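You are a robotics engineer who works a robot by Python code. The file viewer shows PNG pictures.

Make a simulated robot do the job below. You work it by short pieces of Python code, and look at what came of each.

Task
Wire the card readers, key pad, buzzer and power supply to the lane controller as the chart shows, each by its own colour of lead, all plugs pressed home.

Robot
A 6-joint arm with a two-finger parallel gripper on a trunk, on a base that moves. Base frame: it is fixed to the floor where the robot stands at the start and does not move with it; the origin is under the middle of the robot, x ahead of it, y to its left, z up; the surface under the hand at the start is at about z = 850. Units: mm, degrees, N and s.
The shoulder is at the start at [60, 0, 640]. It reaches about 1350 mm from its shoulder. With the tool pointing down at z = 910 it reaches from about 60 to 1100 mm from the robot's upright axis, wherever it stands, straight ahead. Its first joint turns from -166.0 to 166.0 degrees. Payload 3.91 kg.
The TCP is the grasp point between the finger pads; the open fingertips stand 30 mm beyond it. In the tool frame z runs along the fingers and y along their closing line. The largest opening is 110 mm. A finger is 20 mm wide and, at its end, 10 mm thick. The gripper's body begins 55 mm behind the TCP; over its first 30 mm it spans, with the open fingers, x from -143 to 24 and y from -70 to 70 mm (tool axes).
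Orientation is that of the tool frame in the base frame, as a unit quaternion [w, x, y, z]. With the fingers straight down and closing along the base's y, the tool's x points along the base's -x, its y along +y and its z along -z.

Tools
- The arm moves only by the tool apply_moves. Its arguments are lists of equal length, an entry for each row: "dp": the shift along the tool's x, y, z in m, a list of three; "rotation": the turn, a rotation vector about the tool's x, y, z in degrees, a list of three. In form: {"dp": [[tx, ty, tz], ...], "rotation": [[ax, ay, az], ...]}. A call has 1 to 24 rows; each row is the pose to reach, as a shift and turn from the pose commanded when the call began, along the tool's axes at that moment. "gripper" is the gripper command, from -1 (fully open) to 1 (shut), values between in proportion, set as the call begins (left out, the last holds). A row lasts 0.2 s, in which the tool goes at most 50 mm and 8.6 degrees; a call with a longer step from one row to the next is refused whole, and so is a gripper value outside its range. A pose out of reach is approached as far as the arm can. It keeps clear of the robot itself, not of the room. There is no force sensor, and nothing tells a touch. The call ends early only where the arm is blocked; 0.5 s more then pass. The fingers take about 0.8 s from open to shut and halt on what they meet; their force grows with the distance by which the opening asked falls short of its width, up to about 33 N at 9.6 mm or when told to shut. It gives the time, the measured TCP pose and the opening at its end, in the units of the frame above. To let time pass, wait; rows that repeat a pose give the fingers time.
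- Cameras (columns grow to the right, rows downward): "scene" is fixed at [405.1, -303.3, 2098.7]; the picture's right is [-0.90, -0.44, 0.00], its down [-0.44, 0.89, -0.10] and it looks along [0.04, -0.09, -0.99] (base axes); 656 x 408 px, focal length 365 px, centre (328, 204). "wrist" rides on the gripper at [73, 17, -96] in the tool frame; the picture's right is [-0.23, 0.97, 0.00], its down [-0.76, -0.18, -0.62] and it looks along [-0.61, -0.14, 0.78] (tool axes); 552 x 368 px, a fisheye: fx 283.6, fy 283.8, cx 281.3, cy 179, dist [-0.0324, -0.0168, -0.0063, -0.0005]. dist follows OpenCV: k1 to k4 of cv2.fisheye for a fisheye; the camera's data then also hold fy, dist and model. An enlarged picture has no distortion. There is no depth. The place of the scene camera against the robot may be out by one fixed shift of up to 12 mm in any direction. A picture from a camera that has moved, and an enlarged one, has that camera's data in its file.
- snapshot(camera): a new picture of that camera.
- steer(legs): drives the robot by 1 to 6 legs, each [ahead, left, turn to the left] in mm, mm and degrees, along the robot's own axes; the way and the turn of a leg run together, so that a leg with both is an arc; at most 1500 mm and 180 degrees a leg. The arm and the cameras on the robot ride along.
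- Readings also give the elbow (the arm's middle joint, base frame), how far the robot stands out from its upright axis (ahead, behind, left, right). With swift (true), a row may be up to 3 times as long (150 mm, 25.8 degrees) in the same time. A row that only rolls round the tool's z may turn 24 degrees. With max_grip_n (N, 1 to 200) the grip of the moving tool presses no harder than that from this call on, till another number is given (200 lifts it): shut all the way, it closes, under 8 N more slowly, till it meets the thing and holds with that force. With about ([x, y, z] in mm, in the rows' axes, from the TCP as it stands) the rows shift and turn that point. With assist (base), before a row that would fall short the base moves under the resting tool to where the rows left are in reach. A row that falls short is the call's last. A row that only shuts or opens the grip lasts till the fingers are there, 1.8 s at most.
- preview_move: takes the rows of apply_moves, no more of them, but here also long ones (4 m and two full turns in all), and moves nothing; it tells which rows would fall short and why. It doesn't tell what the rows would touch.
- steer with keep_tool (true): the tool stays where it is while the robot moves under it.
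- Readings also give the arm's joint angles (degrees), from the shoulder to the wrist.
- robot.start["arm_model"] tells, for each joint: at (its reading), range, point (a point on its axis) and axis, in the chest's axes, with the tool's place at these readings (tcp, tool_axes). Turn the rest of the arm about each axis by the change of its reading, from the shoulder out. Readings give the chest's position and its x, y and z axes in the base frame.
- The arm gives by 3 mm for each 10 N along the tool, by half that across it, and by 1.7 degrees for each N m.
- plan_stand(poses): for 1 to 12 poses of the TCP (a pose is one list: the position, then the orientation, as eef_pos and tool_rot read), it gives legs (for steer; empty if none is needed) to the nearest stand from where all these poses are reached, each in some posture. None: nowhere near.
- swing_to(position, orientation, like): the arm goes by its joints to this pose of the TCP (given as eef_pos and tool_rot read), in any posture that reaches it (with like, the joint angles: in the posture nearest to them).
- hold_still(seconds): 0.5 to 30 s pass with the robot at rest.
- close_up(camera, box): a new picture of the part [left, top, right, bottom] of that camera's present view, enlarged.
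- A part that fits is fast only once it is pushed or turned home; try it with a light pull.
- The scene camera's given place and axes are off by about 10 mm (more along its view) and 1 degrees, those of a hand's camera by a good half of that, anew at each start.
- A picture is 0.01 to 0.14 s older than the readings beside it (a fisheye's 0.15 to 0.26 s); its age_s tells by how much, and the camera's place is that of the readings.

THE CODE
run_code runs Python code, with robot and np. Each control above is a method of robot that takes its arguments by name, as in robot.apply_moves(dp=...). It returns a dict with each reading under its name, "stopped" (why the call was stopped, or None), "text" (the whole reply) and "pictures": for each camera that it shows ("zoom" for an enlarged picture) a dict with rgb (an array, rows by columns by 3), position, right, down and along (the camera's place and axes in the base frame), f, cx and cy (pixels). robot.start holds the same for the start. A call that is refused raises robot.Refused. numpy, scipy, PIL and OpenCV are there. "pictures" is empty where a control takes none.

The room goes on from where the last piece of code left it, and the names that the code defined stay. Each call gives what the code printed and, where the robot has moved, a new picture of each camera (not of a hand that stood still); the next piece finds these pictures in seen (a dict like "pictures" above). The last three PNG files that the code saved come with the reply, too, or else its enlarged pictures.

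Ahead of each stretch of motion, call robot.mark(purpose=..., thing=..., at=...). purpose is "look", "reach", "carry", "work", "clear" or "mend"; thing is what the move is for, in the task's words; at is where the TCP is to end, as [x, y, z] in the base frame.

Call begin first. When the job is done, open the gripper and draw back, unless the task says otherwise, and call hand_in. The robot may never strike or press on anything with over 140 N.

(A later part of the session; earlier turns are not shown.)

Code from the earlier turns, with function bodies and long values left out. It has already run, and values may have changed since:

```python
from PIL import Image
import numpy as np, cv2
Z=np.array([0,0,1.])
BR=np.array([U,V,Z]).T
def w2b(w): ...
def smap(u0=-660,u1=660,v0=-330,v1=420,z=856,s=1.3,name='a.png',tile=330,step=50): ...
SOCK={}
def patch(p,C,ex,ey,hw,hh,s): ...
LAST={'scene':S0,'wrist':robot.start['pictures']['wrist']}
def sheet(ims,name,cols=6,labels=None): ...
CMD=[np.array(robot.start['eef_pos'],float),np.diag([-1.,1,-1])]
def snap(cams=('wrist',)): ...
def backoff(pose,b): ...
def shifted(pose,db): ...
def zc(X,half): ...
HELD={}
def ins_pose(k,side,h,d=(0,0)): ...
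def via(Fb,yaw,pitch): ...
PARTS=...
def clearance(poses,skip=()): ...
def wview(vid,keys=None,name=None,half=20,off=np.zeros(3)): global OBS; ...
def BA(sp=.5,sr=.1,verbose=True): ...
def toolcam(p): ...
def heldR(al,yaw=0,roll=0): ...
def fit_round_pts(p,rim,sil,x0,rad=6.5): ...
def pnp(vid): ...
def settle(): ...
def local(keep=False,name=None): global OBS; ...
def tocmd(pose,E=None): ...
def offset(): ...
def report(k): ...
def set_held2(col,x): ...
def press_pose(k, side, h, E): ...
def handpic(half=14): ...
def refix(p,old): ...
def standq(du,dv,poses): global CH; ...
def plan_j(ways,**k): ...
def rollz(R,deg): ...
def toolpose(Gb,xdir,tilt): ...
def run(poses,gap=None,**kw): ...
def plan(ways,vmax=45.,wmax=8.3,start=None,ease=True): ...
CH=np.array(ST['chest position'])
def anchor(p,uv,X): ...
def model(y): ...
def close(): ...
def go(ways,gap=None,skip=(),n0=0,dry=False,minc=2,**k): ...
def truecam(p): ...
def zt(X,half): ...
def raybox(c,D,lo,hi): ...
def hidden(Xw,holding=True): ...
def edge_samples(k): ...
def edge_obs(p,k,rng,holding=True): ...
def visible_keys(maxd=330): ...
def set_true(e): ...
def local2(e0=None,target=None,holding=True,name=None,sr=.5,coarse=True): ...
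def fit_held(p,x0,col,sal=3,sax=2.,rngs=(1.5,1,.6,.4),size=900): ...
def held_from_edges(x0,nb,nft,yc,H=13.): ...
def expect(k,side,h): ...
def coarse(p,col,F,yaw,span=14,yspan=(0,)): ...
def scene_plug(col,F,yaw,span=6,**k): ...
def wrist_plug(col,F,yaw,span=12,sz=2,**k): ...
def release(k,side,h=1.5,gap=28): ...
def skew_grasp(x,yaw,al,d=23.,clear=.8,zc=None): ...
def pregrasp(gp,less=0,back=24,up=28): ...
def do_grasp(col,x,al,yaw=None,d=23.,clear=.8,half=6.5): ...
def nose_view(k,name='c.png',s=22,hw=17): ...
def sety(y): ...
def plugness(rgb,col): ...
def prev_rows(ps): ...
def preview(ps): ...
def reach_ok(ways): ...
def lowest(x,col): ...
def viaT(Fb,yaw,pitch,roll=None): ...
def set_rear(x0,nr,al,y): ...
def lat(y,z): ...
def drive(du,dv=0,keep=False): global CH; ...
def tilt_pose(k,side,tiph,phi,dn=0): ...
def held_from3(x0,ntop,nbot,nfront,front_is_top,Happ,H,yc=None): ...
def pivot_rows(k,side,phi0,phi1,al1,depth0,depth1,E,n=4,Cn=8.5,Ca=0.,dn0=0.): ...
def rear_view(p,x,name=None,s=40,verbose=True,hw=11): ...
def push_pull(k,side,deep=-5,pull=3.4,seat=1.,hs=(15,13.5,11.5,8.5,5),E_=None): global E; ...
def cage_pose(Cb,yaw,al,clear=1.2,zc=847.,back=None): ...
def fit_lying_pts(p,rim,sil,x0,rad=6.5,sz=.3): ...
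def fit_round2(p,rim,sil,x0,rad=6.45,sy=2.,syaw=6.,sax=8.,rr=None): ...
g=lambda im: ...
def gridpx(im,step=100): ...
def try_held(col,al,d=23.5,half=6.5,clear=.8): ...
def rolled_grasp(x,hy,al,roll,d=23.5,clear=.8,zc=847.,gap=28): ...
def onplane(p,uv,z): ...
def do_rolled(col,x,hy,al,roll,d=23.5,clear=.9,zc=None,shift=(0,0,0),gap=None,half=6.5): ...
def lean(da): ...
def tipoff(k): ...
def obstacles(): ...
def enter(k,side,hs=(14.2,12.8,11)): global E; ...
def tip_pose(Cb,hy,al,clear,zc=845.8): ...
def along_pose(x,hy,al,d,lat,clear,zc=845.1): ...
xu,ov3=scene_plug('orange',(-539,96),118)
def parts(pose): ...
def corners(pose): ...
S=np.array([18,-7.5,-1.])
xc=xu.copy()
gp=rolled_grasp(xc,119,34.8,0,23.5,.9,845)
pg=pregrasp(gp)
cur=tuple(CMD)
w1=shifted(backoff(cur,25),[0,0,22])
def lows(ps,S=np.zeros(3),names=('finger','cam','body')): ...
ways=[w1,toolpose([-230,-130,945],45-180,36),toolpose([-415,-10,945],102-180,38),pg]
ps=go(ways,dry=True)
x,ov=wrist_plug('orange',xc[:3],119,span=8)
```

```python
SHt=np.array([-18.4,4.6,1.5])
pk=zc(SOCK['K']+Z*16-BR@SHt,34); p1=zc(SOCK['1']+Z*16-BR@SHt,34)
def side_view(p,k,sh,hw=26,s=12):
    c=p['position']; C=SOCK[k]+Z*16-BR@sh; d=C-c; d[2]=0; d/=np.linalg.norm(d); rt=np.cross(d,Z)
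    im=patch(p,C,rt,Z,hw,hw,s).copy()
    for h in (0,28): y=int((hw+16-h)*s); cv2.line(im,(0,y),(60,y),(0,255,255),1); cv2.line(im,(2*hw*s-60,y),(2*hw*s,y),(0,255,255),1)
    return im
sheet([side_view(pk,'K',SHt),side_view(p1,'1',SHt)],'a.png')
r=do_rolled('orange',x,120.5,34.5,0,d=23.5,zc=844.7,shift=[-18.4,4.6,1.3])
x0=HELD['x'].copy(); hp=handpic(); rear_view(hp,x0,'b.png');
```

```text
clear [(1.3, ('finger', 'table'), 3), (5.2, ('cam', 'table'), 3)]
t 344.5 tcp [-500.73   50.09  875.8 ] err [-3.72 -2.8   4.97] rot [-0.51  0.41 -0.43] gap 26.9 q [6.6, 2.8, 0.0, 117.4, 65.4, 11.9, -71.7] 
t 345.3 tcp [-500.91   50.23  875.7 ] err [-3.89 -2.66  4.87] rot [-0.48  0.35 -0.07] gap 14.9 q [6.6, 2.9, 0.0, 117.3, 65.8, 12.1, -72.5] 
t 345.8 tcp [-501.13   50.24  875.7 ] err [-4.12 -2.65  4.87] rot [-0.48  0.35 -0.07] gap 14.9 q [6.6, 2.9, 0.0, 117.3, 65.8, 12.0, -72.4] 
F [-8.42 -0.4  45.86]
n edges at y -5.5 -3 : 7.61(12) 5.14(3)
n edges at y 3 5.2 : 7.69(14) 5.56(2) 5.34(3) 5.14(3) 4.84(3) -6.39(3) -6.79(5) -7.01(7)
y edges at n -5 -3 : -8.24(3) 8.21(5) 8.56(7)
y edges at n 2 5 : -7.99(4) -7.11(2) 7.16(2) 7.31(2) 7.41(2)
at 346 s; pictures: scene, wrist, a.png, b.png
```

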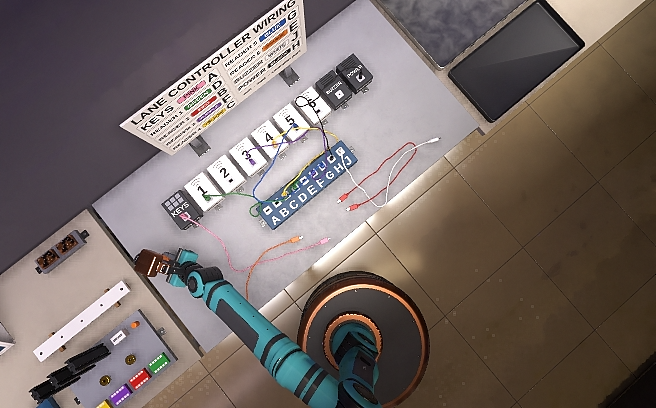

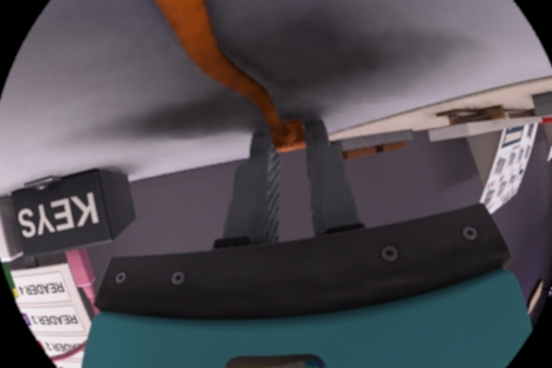

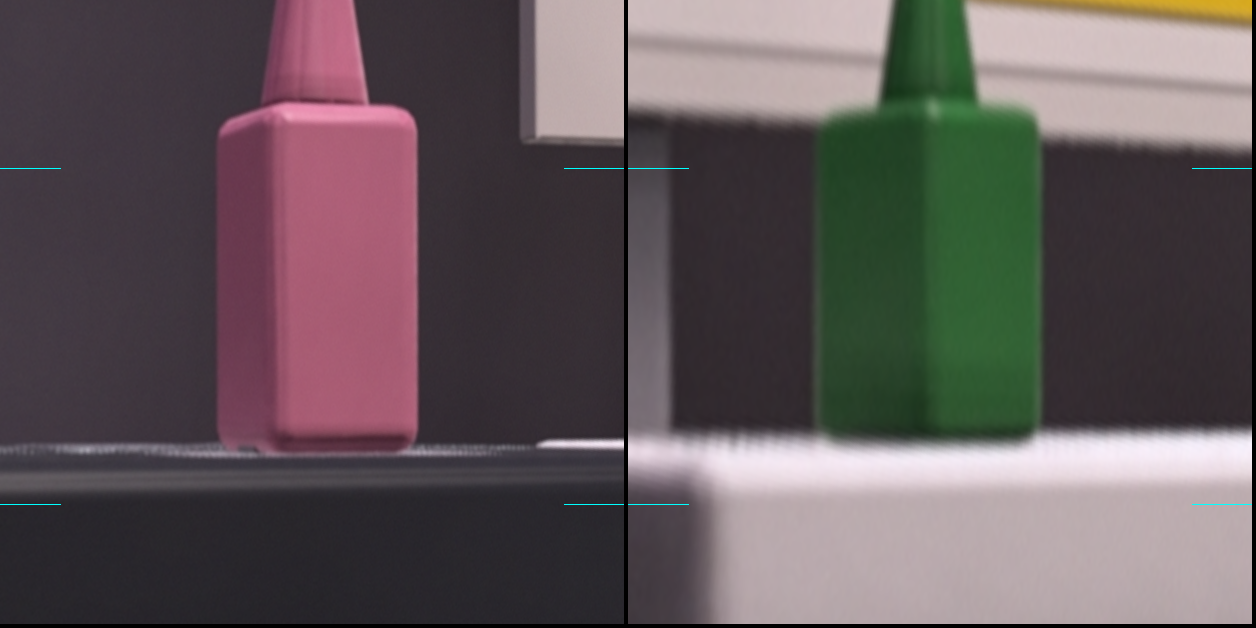

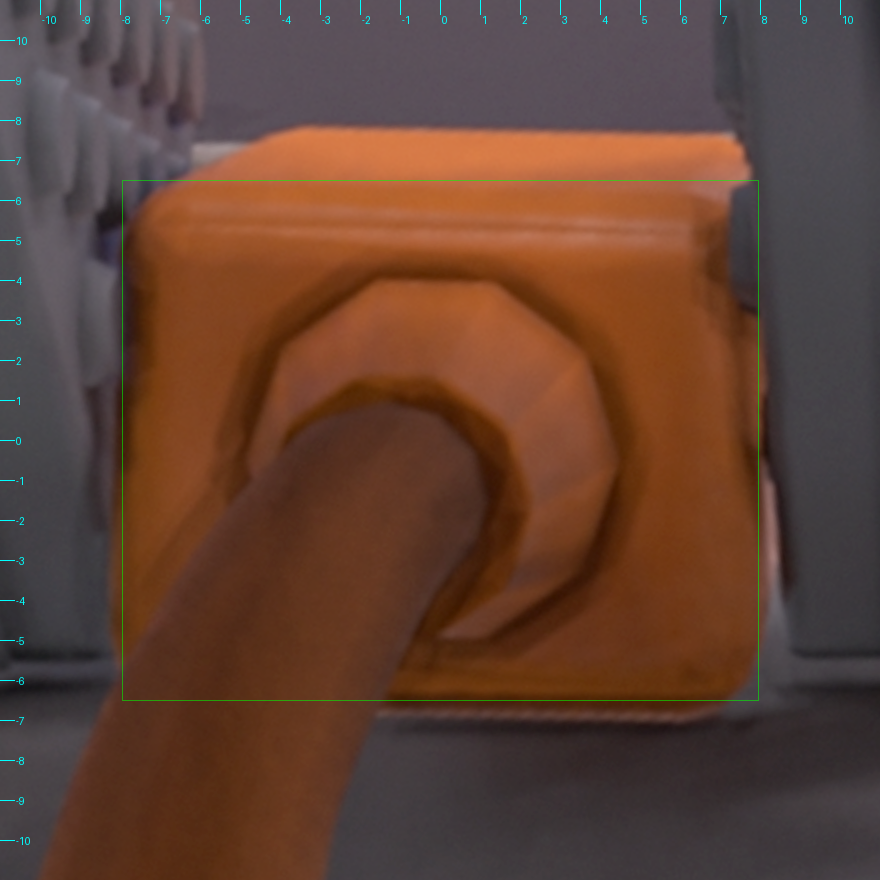

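```python
held_from_edges(x0,-6.95,7.72,-0.05)
F0=w2b(CMD[0]+CMD[1]@HELD['F'])
S=np.array([9,-2.3,1.2]); Eg=(BR@-S,np.eye(3)); S1=np.array([15,-4,0.])
ways=[via(F0+[5,-6,32],121,4),via(np.array([-480,40,975])+S1,131,22),via(np.array([-330,-10,1030])+S1,153,52),via(np.array([-150,-22,1030])+S,173,79),via(np.array([-12,-20,1008])+S,180,89),tocmd(ins_pose('E',180,100,(0,2)),Eg)]
ps=go(ways,dry=True,vmax=38,wmax=7.5); clearance([shifted(q,-S) for q in ps]); lows(ps,S,('finger','bulge'))
ip=ins_pose('E',180,0); clearance([ip]); parts(ip)
X=w2b(ip[0]+PARTS['bulge']@ip[1].T); print(X[X[:,2]<900].round(1))
```

```text
rear n -0.45 front n 0.26 alpha 36.08 F [-8.66 -0.45 45.69]
qmin [  7.  -0.   0.  85. -36.  15. -94.   0.] qmax [ 35.   4.   0. 115.  47.  94. -33.   0.] maxstep [ 3.  1.  0.  4. 20. 11. 18.  0.]
clear [(17.9, ('finger', 'table'), 0)]
rows 19
clear [(16.7, ('finger', 'table'), 0)]
0 finger [-494   80  862] bulge [-494  101 1005]
1 finger [-524   48  897] bulge [-550   70 1037]
2 finger [-510   33  930] bulge [-545   64 1066]
3 finger [-456   43  960] bulge [-483   96 1091]
4 finger [-467    1  984] bulge [-523   46 1108]
5 finger [-439  -11 1003] bulge [-508   38 1119]
6 finger [-408  -22 1019] bulge [-491   29 1125]
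7 finger [-376  -31 1032] bulge [-471   19 1127]
8 finger [-341  -38 1041] bulge [-447   10 1125]
9 finger [-303    7 1045] bulge [-392   62 1116]
10 finger [-271    5 1045] bulge [-371   55 1105]
11 finger [-239    3 1044] bulge [-348   47 1093]
12 finger [-215  -42 1044] bulge [-370   14 1080]
13 finger [-173  -43 1044] bulge [-334    2 1063]
14 finger [-128    0 1042] bulge [-296   -7 1051]
15 finger [ -92  -44 1038] bulge [-258  -13 1038]
16 finger [ -53  -43 1030] bulge [-219  -19 1023]
17 finger [ -17    2 1016] bulge [-184  -20 1001]
18 finger [  -7    3 1000] bulge [-173  -19  983]
clear [(-5.8, ('bulge', 'ctrl'), 0), (3.9, ('finger', 'plugD'), 0), (10.3, ('finger', 'ctrl'), 0)]
    finger [-57. -43. 900.] [  9.   1. 980.] low at [ -7.   1. 900.]
    body [-101.  -91.  960.] [ -30.   49. 1033.] low at [-68.  49. 960.]
    bulge [-184.  -54.  883.] [-134.   12.  954.] low at [-173.  -21.  883.]
    cam [ -28.  -56. 1054.] [   1.  -25. 1080.] low at [  -4.  -53. 1054.]
    wrist [-206.  -73. 1008.] [ -54.   31. 1162.] low at [-138.  -21. 1008.]
[[-163.4   11.8  888.3]
 [-163.4    0.8  888.3]
 [-163.4  -10.2  888.3]
 [-163.4  -21.2  888.3]
 [-163.4  -32.2  888.3]
 [-163.4  -43.2  888.3]
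 [-163.4  -54.2  888.3]
 [-148.4   11.8  893.1]
 [-148.4    0.8  893.1]
 [-148.4  -10.2  893.1]
 [-148.4  -21.2  893.1]
 [-148.4  -32.2  893.1]
 [-148.4  -43.2  893.1]
 [-148.4  -54.2  893.1]
 [-133.5   11.8  896.5]
 [-133.5    0.8  896.5]
 [-133.5  -10.2  896.5]
 [-133.5  -21.2  896.5]
 [-133.5  -32.2  896.5]
 [-133.5  -43.2  896.5]
 [-133.5  -54.2  896.5]
 [-173.5  -21.2  883.4]]
at 346 s; pictures: scene, wrist
```

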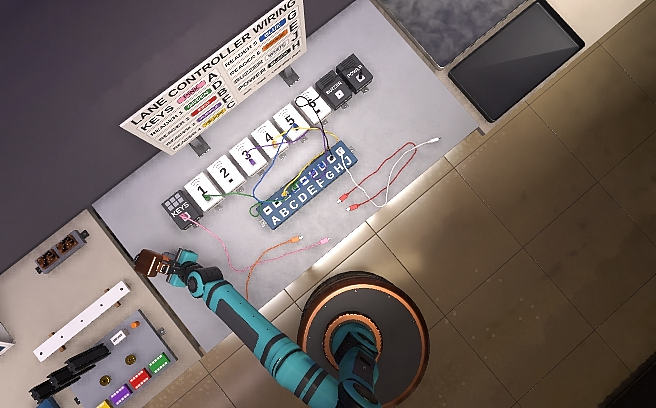

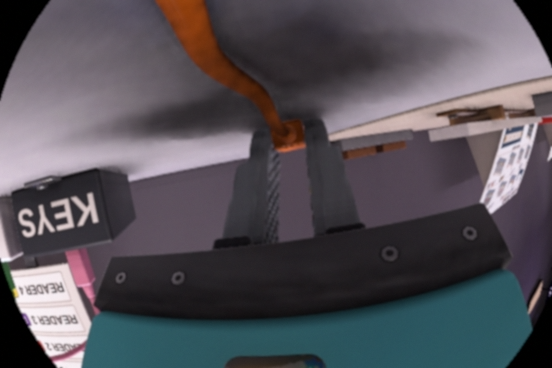

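```python
robot.mark(purpose='carry',thing='orange plug to port E',at=[float(v) for v in tocmd(ins_pose('E',180,22),Eg)[0]])
r=go(ways,vmax=38,wmax=7.5); settle()
e=local2(np.r_[Eg[0],0,0,0],target='E',name='a.png'); report('E')
x0=HELD['x'].copy(); hp=handpic(); rear_view(hp,x0,'b.png')
smap(-500,260,-300,280,850,2.0,'m1.png')
```

```text
qmin [  7.  -0.   0.  85. -36.  15. -94.   0.] qmax [ 35.   4.   0. 115.  47.  94. -33.   0.] maxstep [ 3.  1.  0.  4. 20. 11. 18.  0.]
clear [(17.9, ('finger', 'table'), 0)]
rows 19
t 350.1 tcp [  -9.43  -24.25 1031.6 ] err [-1.79 -2.71  0.72] rot [-0.43  0.61 -0.33] gap 14.8 q [34.5, 3.2, 0.0, 94.5, -35.8, 78.0, -94.0] 
t 350.6 tcp [  -9.11  -24.   1031.1 ] err [-1.46 -2.45  0.22] rot [-0.37  0.7  -0.31] gap 14.8 q [34.5, 3.2, 0.0, 94.5, -35.7, 77.9, -94.0] 
true-cmd [-8.9   2.27 -0.24] rot [-0.03  0.52 -0.38] holes [] edges {'D': (3, 0.83), 'E': (5, 0.18), 'F': (8, 0.03), 'G': (16, 0.03), 'H': (20, 0.02), 'J': (19, 0.05), '4': (17, 0.03)} sd [0.24 0.39 0.39]
F-sock [ -0.09   1.92 100.91] tip-sock [-0.21  1.91 87.41] tilt [-0.52 -0.03] n 179.6
n edges at y -5.5 -3 : 8.16(5) 6.71(6) 6.31(3) -6.01(2) -6.44(11)
n edges at y 3 5.2 : 8.44(8) 6.66(5) 6.16(3) 5.86(3) 4.91(5) -9.49(10)
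y edges at n -5 -3 : -8.64(3) -8.09(8) 8.29(9) 8.69(7)
y edges at n 2 5 : -9.64(4) -8.89(5) -8.11(7) -7.81(8) -7.59(14) -6.94(3) 6.69(6) 6.99(6) 7.41(3) 7.61(3) 7.99(9)
at 351 s; pictures: scene, wrist, a.png, b.png, m1.png
```

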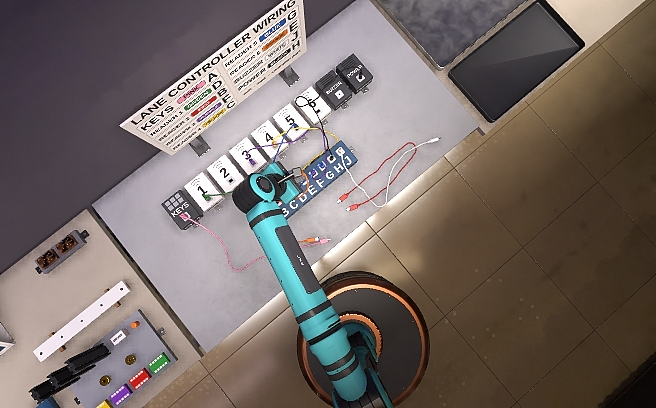

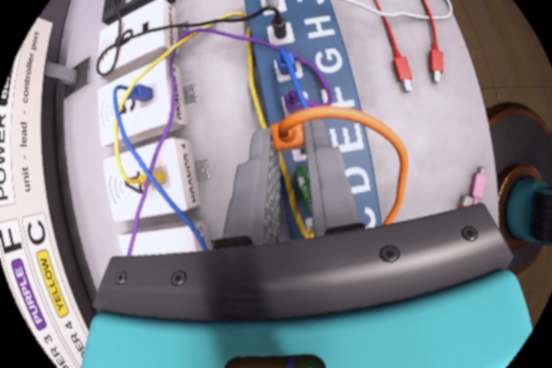

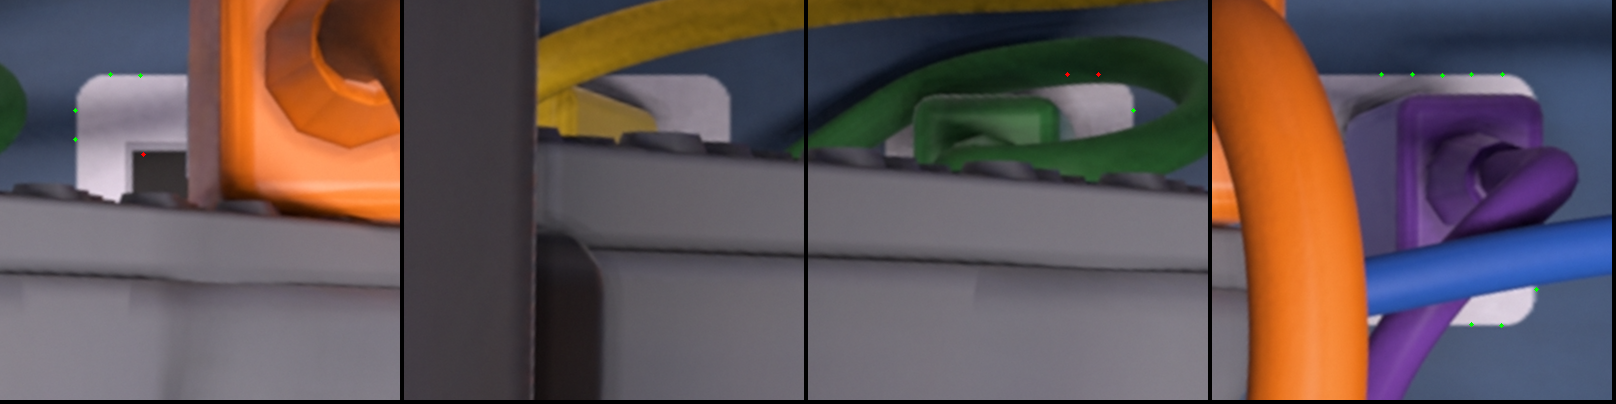

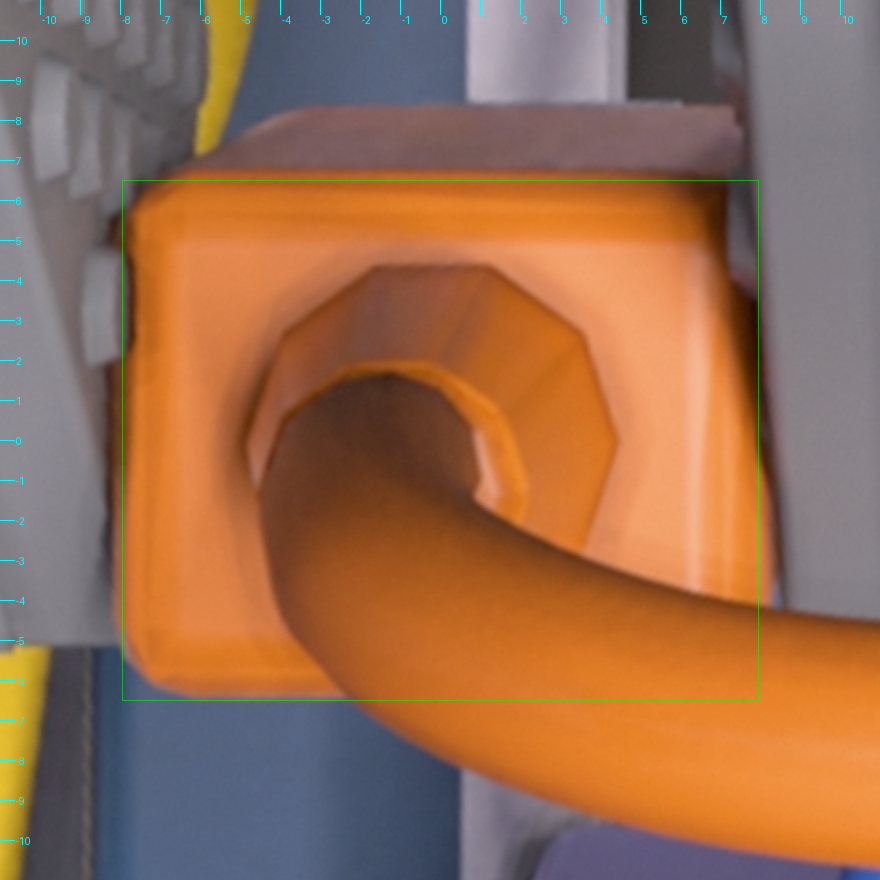

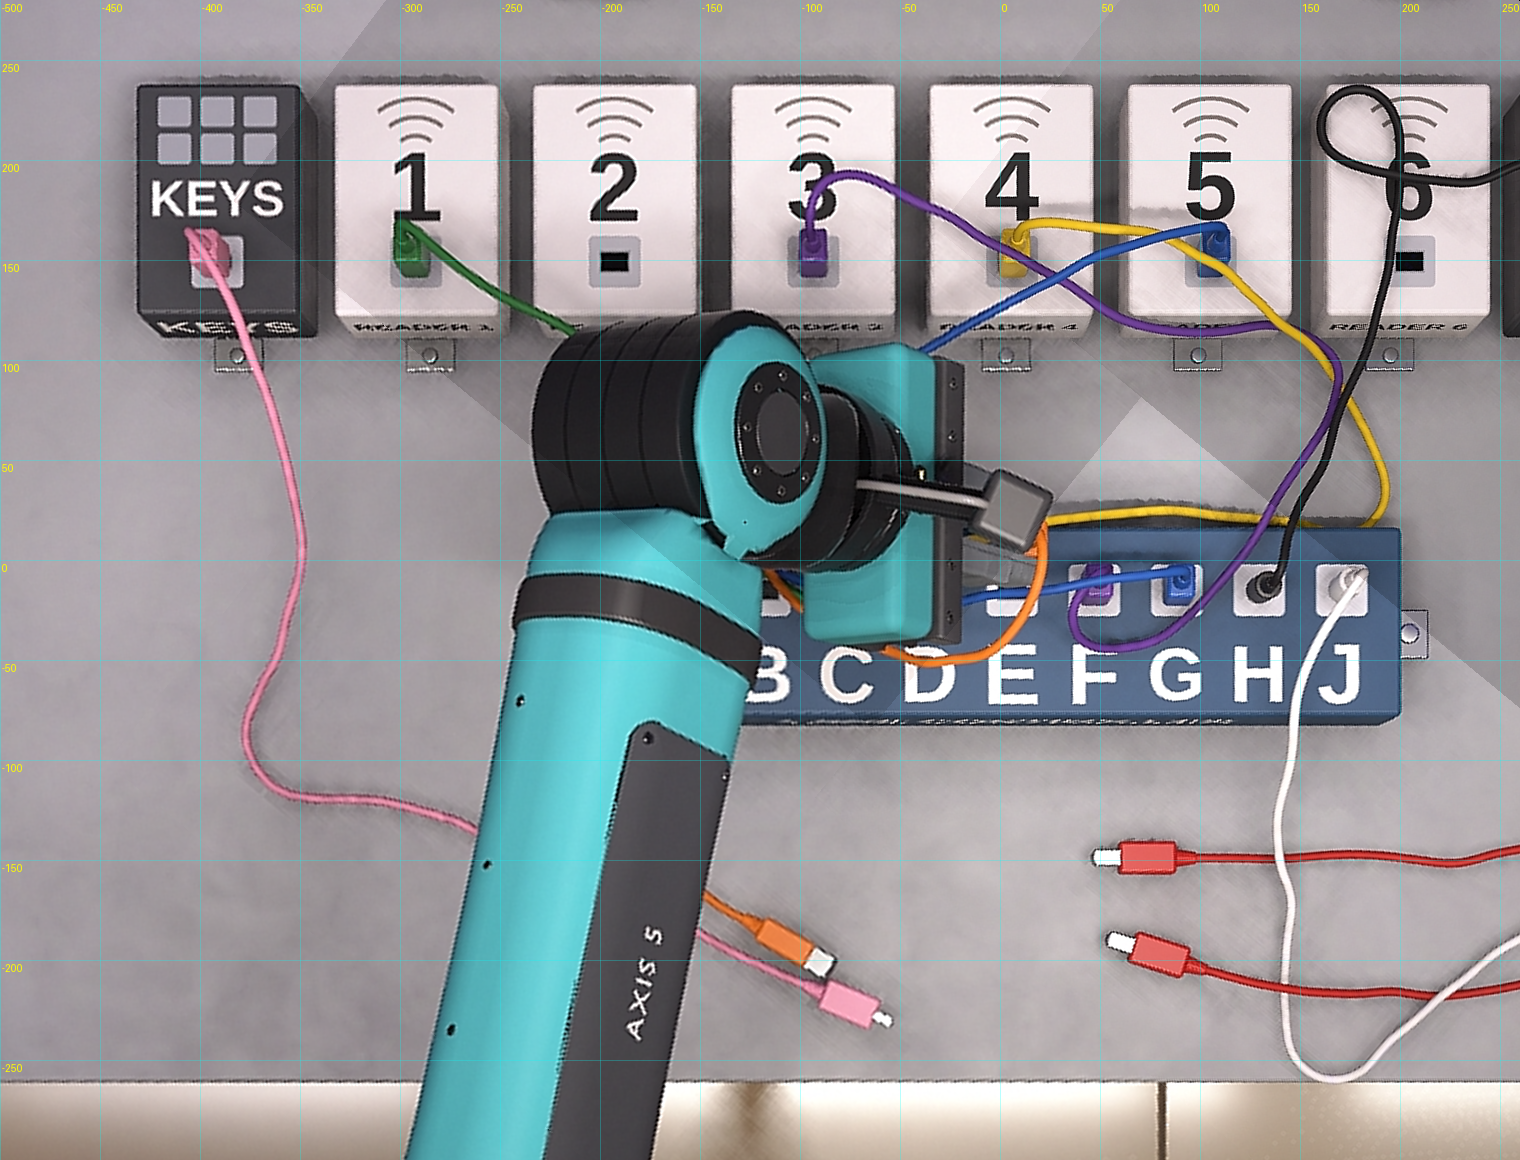

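```python
smap(-60,620,-300,280,850,2.2,'m1.png')
held_from_edges(x0,-6.44,8.40,-0.05)
ip=ins_pose('6',0,1.5); clearance([ip]); parts(ip)
X=w2b(ip[0]+PARTS['bulge']@ip[1].T); print(X[X[:,0]>365].round(0))
Image.fromarray(LAST['wrist']['rgb']).resize((1656,1104),Image.BICUBIC).save('a.png')
```

```text
rear n 0.06 front n 0.27 alpha 36.55 F [-8.88 -0.5  45.53]
clear [(-5.2, ('bulge', 'devP'), 0), (8.2, ('bulge', 'devZ'), 0), (9.3, ('bulge', 'plugP'), 0), (12.2, ('finger', 'dev6'), 0)]
    finger [190. 117. 902.] [257. 161. 982.] low at [206. 117. 902.]
    body [229.  69. 962.] [ 301.  209. 1034.] low at [268.  69. 962.]
    bulge [333. 106. 884.] [383. 172. 955.] low at [372. 139. 884.]
    cam [ 200.  143. 1056.] [ 228.  174. 1082.] low at [ 205.  170. 1056.]
    wrist [ 255.   87. 1009.] [ 407.  191. 1163.] low at [ 338.  139. 1009.]
[[383. 106. 944.]
 [383. 117. 944.]
 [383. 128. 944.]
 [383. 139. 944.]
 [383. 150. 944.]
 [383. 161. 944.]
 [383. 172. 944.]
 [372. 139. 884.]]
at 351 s; pictures: m1.png, a.png
```

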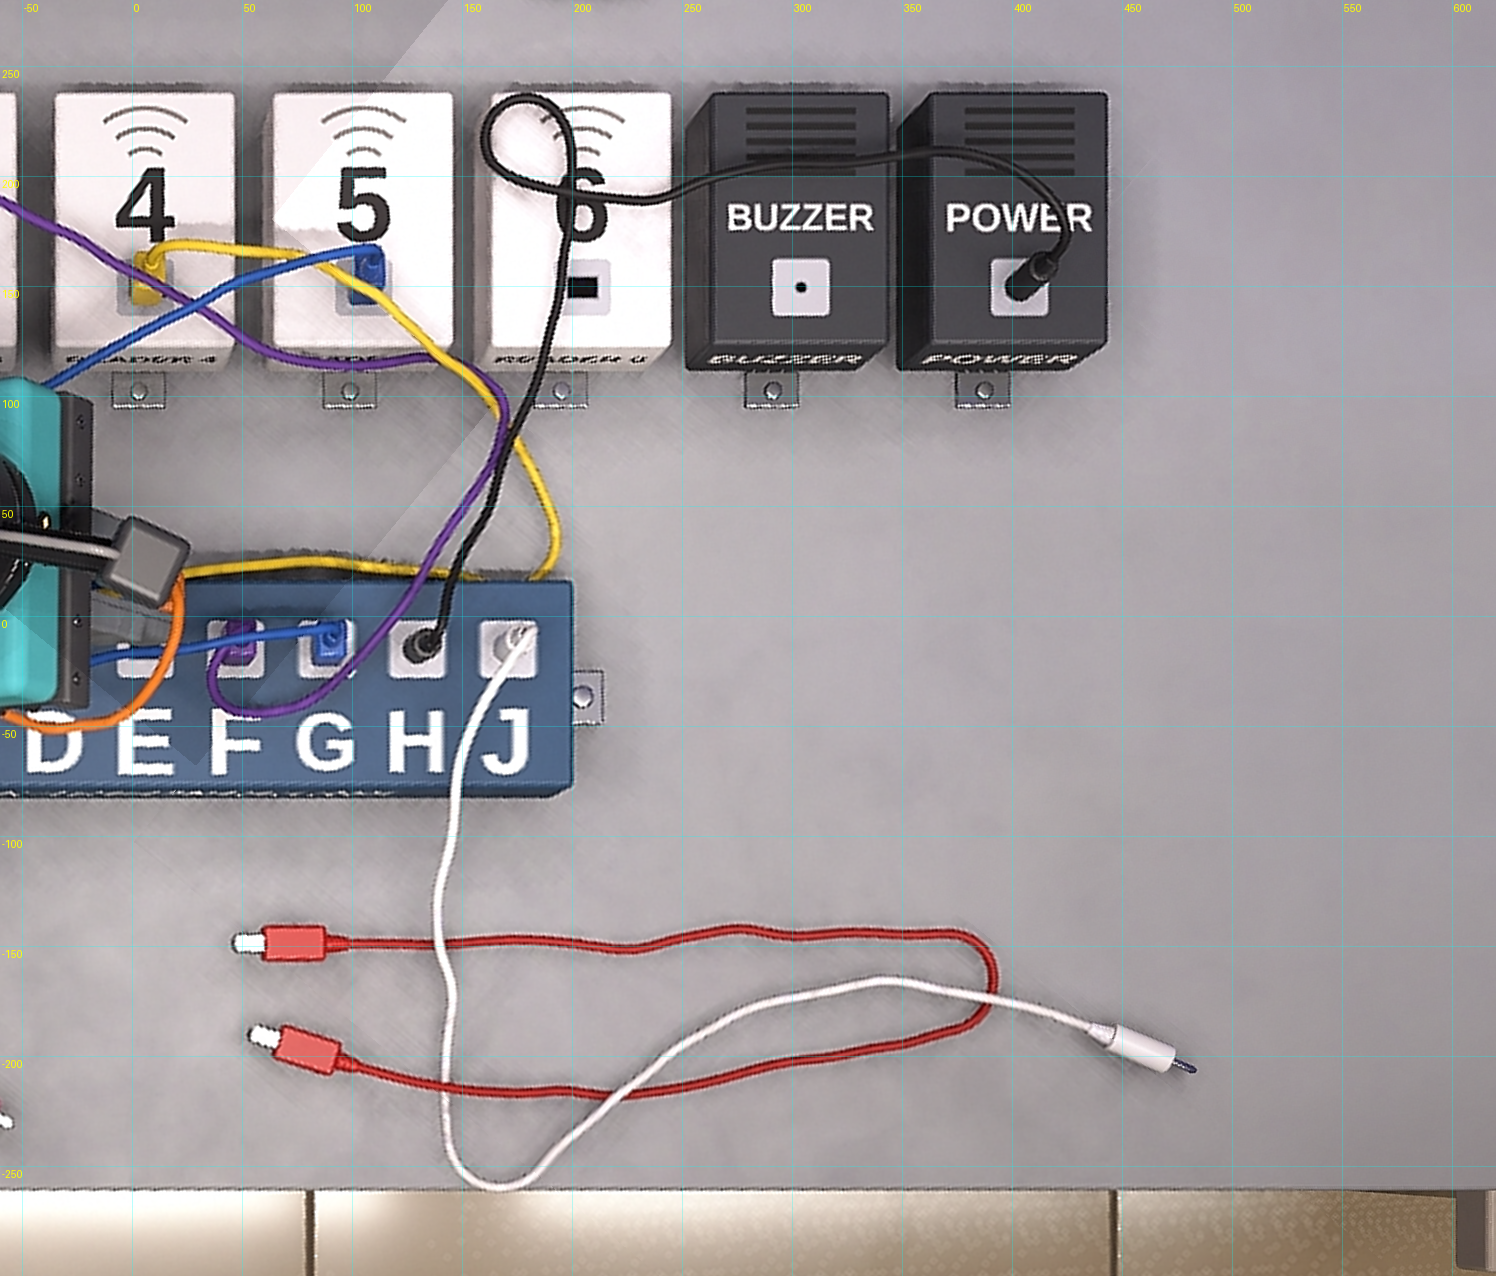

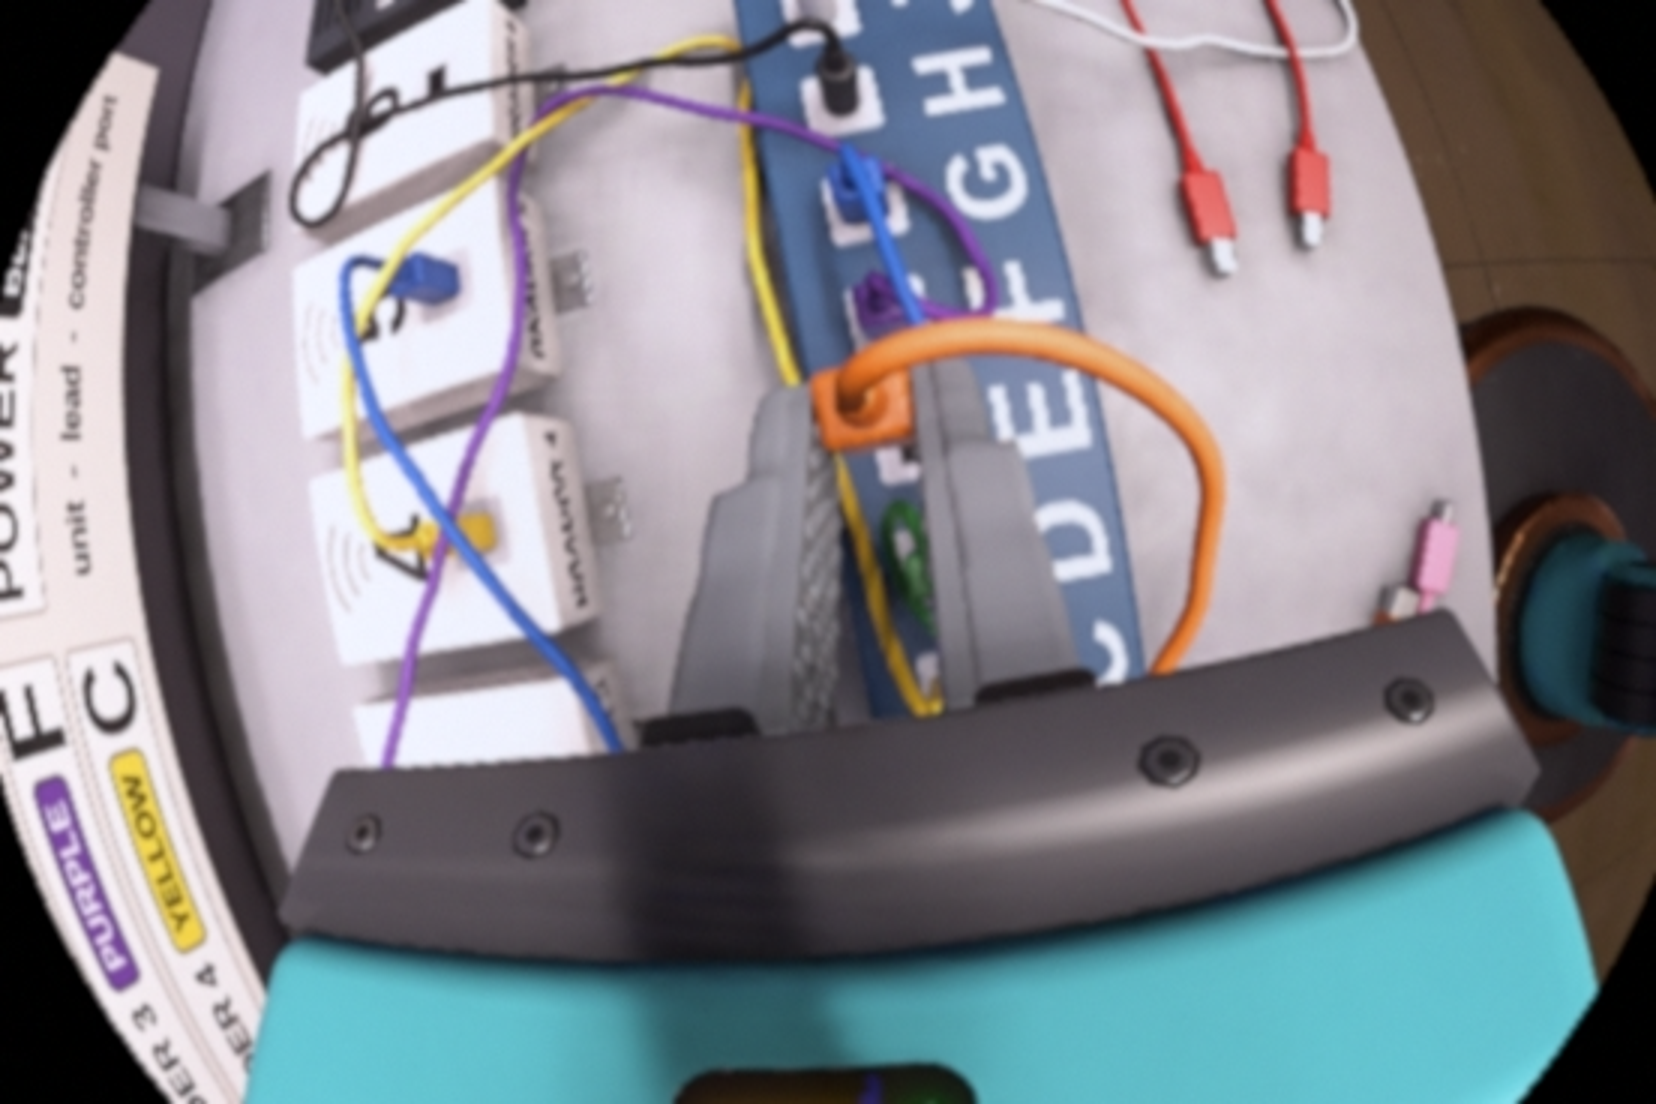

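```python
S=np.array([2,-5.5,2.5]); Eg=(BR@-S,np.eye(3)); S1=np.array([6,-3,1.])
ways=[via(np.array([35,-12,1015])+S1,150,76),via(np.array([105,30,1028])+S1,92,66),via(np.array([172,98,1018])+S,35,75),via(np.array([196,136,990])+S,2,88),tocmd(ins_pose('6',0,55),Eg)]
ps=go(ways,dry=True,vmax=38,wmax=8); clearance([shifted(q,-S) for q in ps]); lows(ps,S,('finger','bulge'))
```

```text
qmin [ 35.   5.   0.  29. -34.  80. -92.   0.] qmax [ 61.  45.   0.  93.  32. 127.  63.   0.] maxstep [2. 3. 0. 8. 5. 5. 9. 0.]
clear [(12.5, ('bulge', 'plugP'), 25)]
would fall short: row 16, 17, 18, 19, 20, 21, 22, 23, 24 (row 16: joint 5 at its end (1 is at the shoulder); short by 11.0 mm and 6.0 degrees; another posture of the arm reaches the last pose; with assist the robot looks for a place from which the rows are in reach)
rows 26
clear [(12.0, ('bulge', 'plugP'), 25)]
0 finger [   2  -37 1002] bulge [-163   -5  992]
1 finger [   6  -36 1010] bulge [-154   16 1010]
2 finger [  11  -33 1018] bulge [-142   38 1028]
3 finger [  17  -29 1024] bulge [-125   60 1043]
4 finger [  24  -24 1028] bulge [-104   83 1053]
5 finger [  31  -18 1031] bulge [ -81  104 1062]
6 finger [  39  -11 1034] bulge [ -52   70 1070]
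7 finger [  47   -3 1036] bulge [ -32   88 1075]
8 finger [  55    5 1038] bulge [ -10  106 1080]
9 finger [  64   14 1039] bulge [  13  121 1084]
10 finger [  73   23 1041] bulge [  38  136 1087]
11 finger [  84   33 1041] bulge [  64  150 1089]
12 finger [ 138   41 1041] bulge [ 157  158 1088]
13 finger [ 148   47 1040] bulge [ 183  160 1086]
14 finger [ 157   53 1040] bulge [ 207  161 1083]
15 finger [ 165   59 1038] bulge [ 230  161 1079]
16 finger [ 173   66 1037] bulge [ 251  158 1075]
17 finger [ 180   72 1035] bulge [ 274  208 1070]
18 finger [ 186   79 1034] bulge [ 298  202 1063]
19 finger [ 192   87 1031] bulge [ 319  194 1055]
20 finger [ 197   93 1028] bulge [ 338  184 1046]
21 finger [ 201  100 1024] bulge [ 353  172 1034]
22 finger [ 204  107 1018] bulge [ 365  159 1019]
23 finger [ 206  113 1007] bulge [372 145 999]
24 finger [206 160 973] bulge [373 140 957]
25 finger [206 117 955] bulge [372 139 938]
at 351 s; pictures: scene, wrist
```

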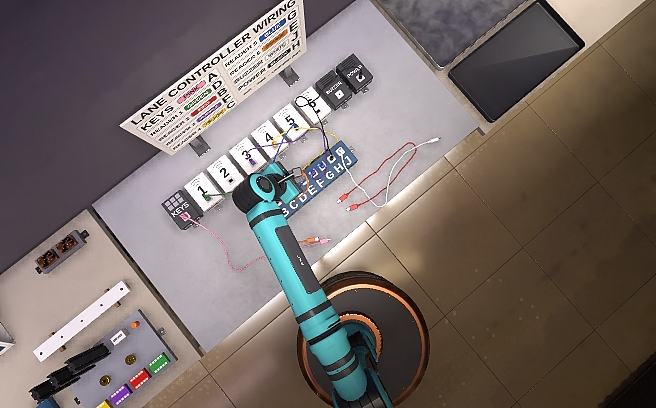

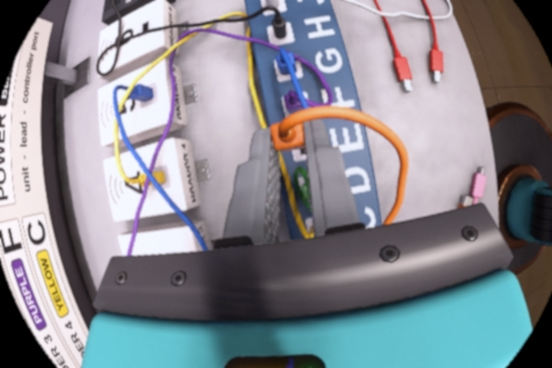

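```python
CH0=CH.copy(); print(w2b(CH0))
P_={'6':ins_pose('6',0,0),'6h':ins_pose('6',0,90),'E180':ins_pose('E',180,0),'E-90':ins_pose('E',-90,0),'A180':ins_pose('A',180,0),'B180':ins_pose('B',180,0),'2_180':ins_pose('2',180,0),'2_0':ins_pose('2',0,0),'Z-45':ins_pose('Z',-45,0),
 'PU':rolled_grasp(np.array([-61,-225,852.5,-13]),-13,40,0),'RU':rolled_grasp(np.array([59,-148,852.5,180]),180,35,0),'W':rolled_grasp(np.array([470,-203,852.5,-25]),-25,40,0)}
for du,dv in [(0,0),(100,0),(200,0),(200,40),(300,0),(300,40),(400,0)]: standq(du,dv,P_)
```

```text
[-243.07 -642.21  639.2 ]
0 0 6:30/110/58 6h:33/120/65 E180:-38/69/-86 E-90:25/39/137 A180:-37/77/-74 B180:-37/75/-77 2_180:-36/82/-76 2_0:35/87/71 Z-45:36/85/88 PU:-48/81/121 RU:36/105/-140 W:123/-59/-82
100 0 6:31/103/60 6h:33/111/65 E180:-38/74/-78 E-90:17/36/152 A180:-35/83/-67 B180:-36/81/-70 2_180:-35/87/-71 2_0:36/82/76 Z-45:37/78/89 PU:-43/88/128 RU:39/100/-136 W:123/-62/-77
200 0 6:32/97/63 6h:33/105/68 E180:-36/80/-71 E-90:5/34/170 A180:-33/88/-61 B180:-34/86/-64 2_180:-33/92/-66 2_0:37/78/81 Z-45:37/72/92 PU:-37/95/135 RU:44/95/-132 W:-55/66/108
200 40 6:32/96/61 6h:33/103/66 E180:-36/79/-71 E-90:6/34/169 A180:-33/88/-60 B180:-34/86/-62 2_180:-33/91/-65 2_0:37/77/80 Z-45:37/72/89 PU:-36/96/137 RU:42/95/-134 W:-56/65/107
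300 0 6:34/91/67 6h:34/99/72 E180:-34/85/-65 E-90:-6/34/-169 A180:-31/92/-56 B180:-32/91/-58 2_180:-32/97/-63 2_0:37/74/87 Z-45:37/66/95 PU:-32/100/142 RU:48/88/-128 W:-53/72/113
300 40 6:33/90/65 6h:34/98/70 E180:-34/85/-64 E-90:-7/34/-168 A180:-30/92/-54 B180:-31/91/-56 2_180:-32/96/-60 2_0:38/72/86 Z-45:38/66/93 PU:-30/101/144 RU:47/90/-129 W:-54/71/112
400 0 6:35/87/71 6h:35/94/77 E180:-32/90/-59 E-90:-17/36/-151 A180:-29/97/-52 B180:-29/95/-53 2_180:-31/103/-60 2_0:37/70/93 Z-45:37/61/100 PU:-27/104/148 RU:53/81/-122 W:-50/78/119
at 351 s; pictures: none, as the robot has not moved
```

```python
S1=np.array([9,-2,0.])
robot.mark(purpose='carry',thing='orange plug to reader 6',at=[float(v) for v in ins_pose('6',0,22)[0]])
ways=[via(np.array([3,-14,1018])+S1,150,77),via(np.array([0,5,1032])+S1,100,66)]
r=go(ways,vmax=38,wmax=8)
r=drive(200)
S=np.array([4,-4,2.]); Eg=(BR@-S,np.eye(3))
ways=[via(np.array([198,70,1026])+S,50,72),via(np.array([196,132,1000])+S,5,87),tocmd(ins_pose('6',0,88),Eg)]
ps=go(ways,dry=True,vmax=38,wmax=8); clearance([shifted(q,-S) for q in ps]); lows(ps,S,('finger','bulge'))
snap(); smap(-400,460,-300,280,850,1.8,'m1.png')
```

```text
qmin [ 35.   5.   0.  73. -35.  80. -92.   0.] qmax [ 44.  14.   0.  93.  -6. 104. -30.   0.] maxstep [1. 2. 0. 3. 3. 5. 7. 0.]
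clear []
rows 12
t 353.7 tcp [   5.69    1.23 1078.6 ] err [-2.6  -2.89  0.23] rot [-0.33  0.46  0.01] gap 14.8 q [43.5, 13.5, 0.0, 73.3, -5.9, 104.3, -30.5] 
base [ -65.  -145.     0.1] [ -19.46 -700.29    0.  ] None
t 355.6 tcp [ 206.65   -0.48 1077.1 ] err [-2.3  -0.74 -1.27] rot [-0.43  0.38 -0.54] gap 14.8 q [43.5, 13.6, 0.0, 73.3, -5.9, 104.4, -30.4] 
qmin [ 44.  15.   0.  56.  -6. 105. -27.   0.] qmax [ 51.  29.   0.  72.  34. 115.  68.   0.] maxstep [1. 1. 0. 3. 4. 3. 8. 0.]
clear []
rows 15
clear []
0 finger [ 182   10 1045] bulge [ 158  125 1092]
1 finger [ 181   23 1044] bulge [ 172  141 1090]
2 finger [ 180   35 1044] bulge [ 186  154 1089]
3 finger [ 180   48 1043] bulge [ 202  165 1086]
4 finger [ 181   60 1043] bulge [ 218  175 1084]
5 finger [ 182   73 1042] bulge [ 234  182 1081]
6 finger [ 184   85 1041] bulge [ 301  201 1077]
7 finger [ 217   67 1039] bulge [ 318  198 1071]
8 finger [ 216   75 1037] bulge [ 333  193 1064]
9 finger [ 214   83 1034] bulge [ 346  186 1055]
10 finger [ 213   90 1030] bulge [ 357  177 1044]
11 finger [ 211   98 1025] bulge [ 365  167 1031]
12 finger [ 209  106 1018] bulge [ 370  156 1016]
13 finger [ 205  158 1005] bulge [372 144 993]
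14 finger [206 117 988] bulge [372 139 971]
at 356 s; pictures: scene, wrist, m1.png
```

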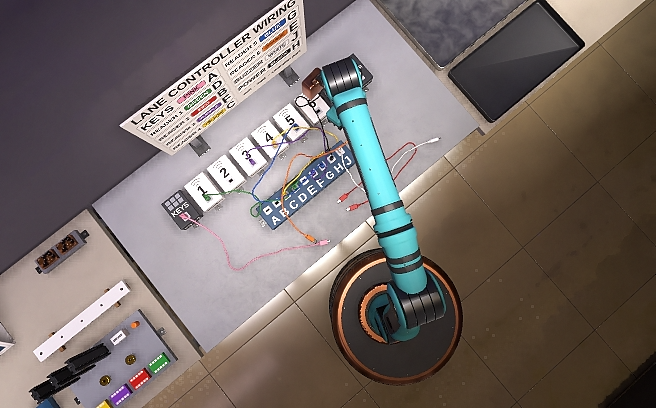

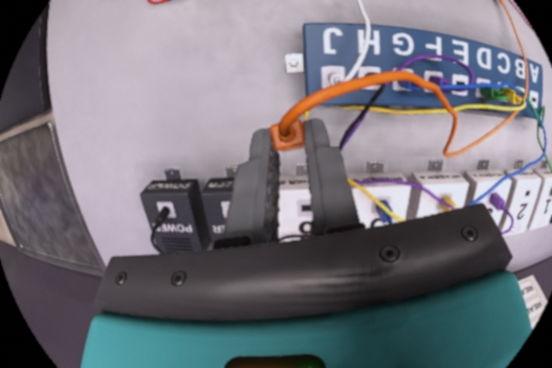

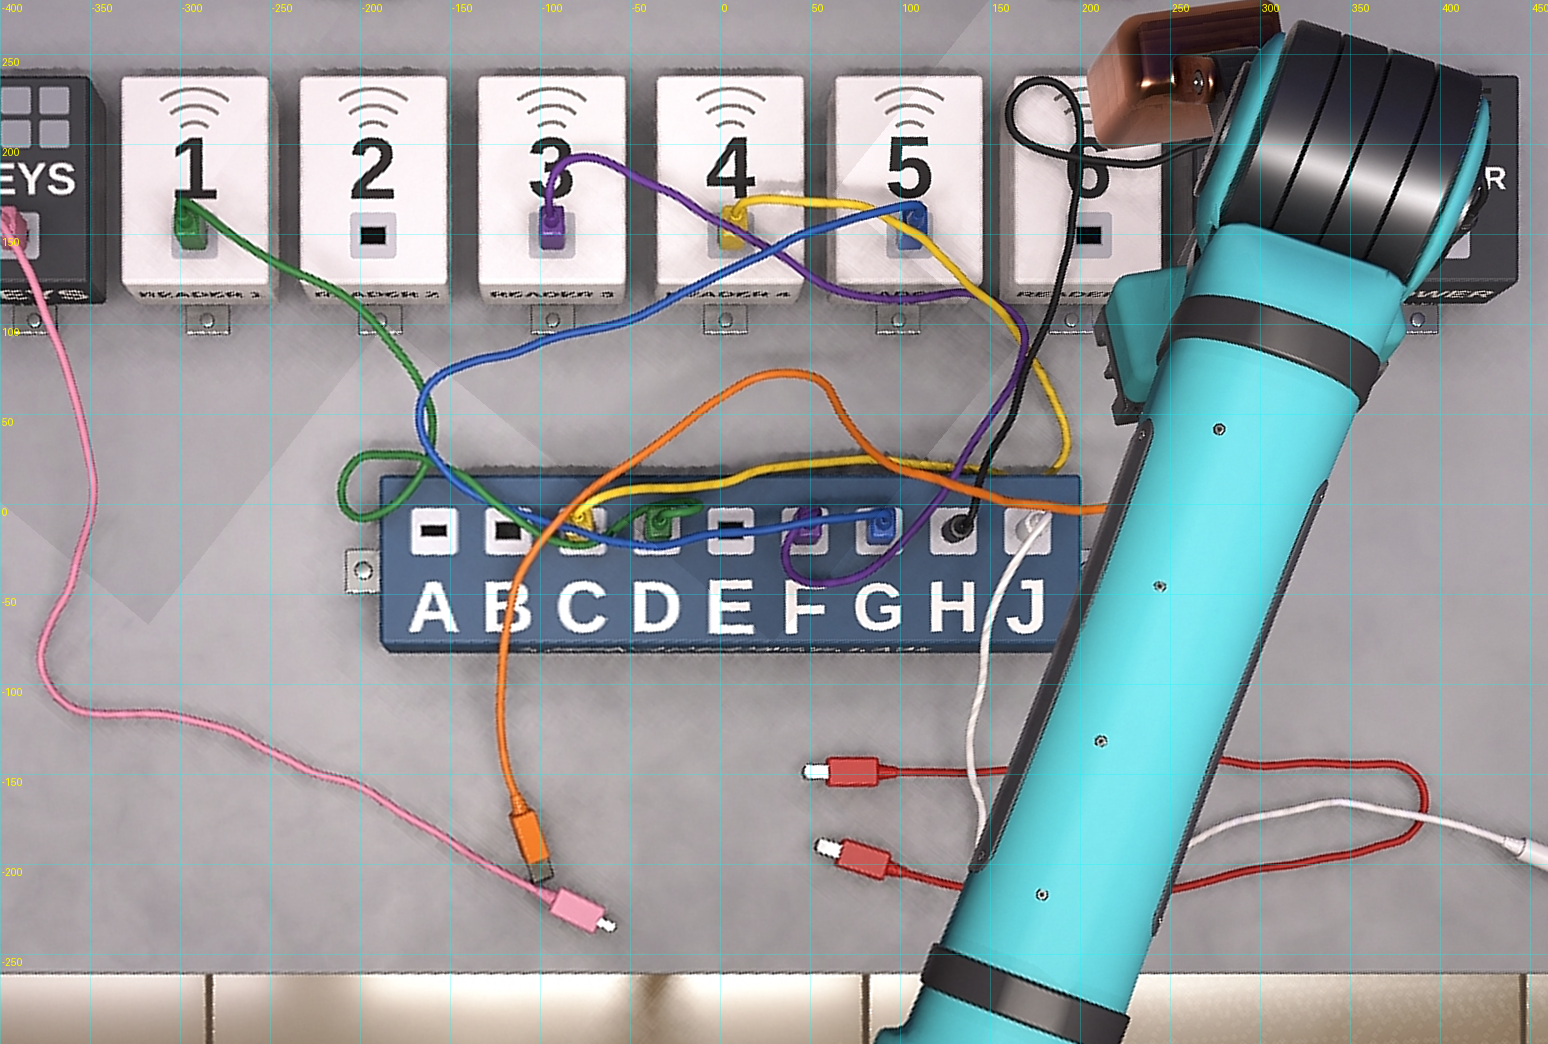

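```python
ways=[via(np.array([198,70,1020])+S,48,66),via(np.array([196,130,996])+S,6,84),tocmd(ins_pose('6',0,85),Eg)]
r=go(ways,vmax=38,wmax=8); settle()
e=local2(np.r_[Eg[0],0,0,0],target='6',name='a.png'); report('6')
x0=HELD['x'].copy(); hp=handpic(); rear_view(hp,x0,'b.png')
smap(-400,460,-300,280,850,1.8,'m1.png')
```

```text
qmin [ 44.  14.   0.  58.  -6. 104. -27.   0.] qmax [ 51.  28.   0.  73.  34. 109.  68.   0.] maxstep [1. 1. 0. 2. 5. 2. 8. 0.]
clear []
rows 15
t 359.3 tcp [ 217.4   133.65 1016.  ] err [-2.56 -1.13 -1.17] rot [-0.46  0.75 -0.52] gap 14.9 q [50.3, 27.7, 0.0, 62.9, 34.1, 105.2, 68.4] 
t 359.9 tcp [ 217.45  133.79 1015.8 ] err [-2.51 -1.   -1.37] rot [-0.46  0.75 -0.52] gap 14.9 q [50.3, 27.7, 0.0, 62.9, 34.1, 105.1, 68.4] 
true-cmd [-1.17  5.27 -1.65] rot [-0.33  0.96 -0.52] holes [] edges {'H': (19, 0.08), 'J': (23, 0.1), '5': (10, 0.03), '6': (8, 0.04)} sd [0.23 0.33 0.45]
F-sock [ 2.46  1.19 85.44] tip-sock [ 2.24  1.12 71.94] tilt [-0.96 -0.33] n -0.5
n edges at y -5.5 -3 : 7.99(22) 6.71(4) 6.34(4) 4.89(3)
n edges at y 3 5.2 : 8.49(12) 8.24(6) 6.76(3) 6.59(4) -6.49(21)
y edges at n -5 -3 : -10.76(6) -8.16(11) 8.29(28) 8.61(29)
y edges at n 2 5 : -9.79(5) -8.89(3) -7.79(4) -7.04(7) -6.81(7) 6.74(2) 7.54(3) 7.76(4) 8.04(6)
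at 360 s; pictures: scene, wrist, a.png, b.png, m1.png
```

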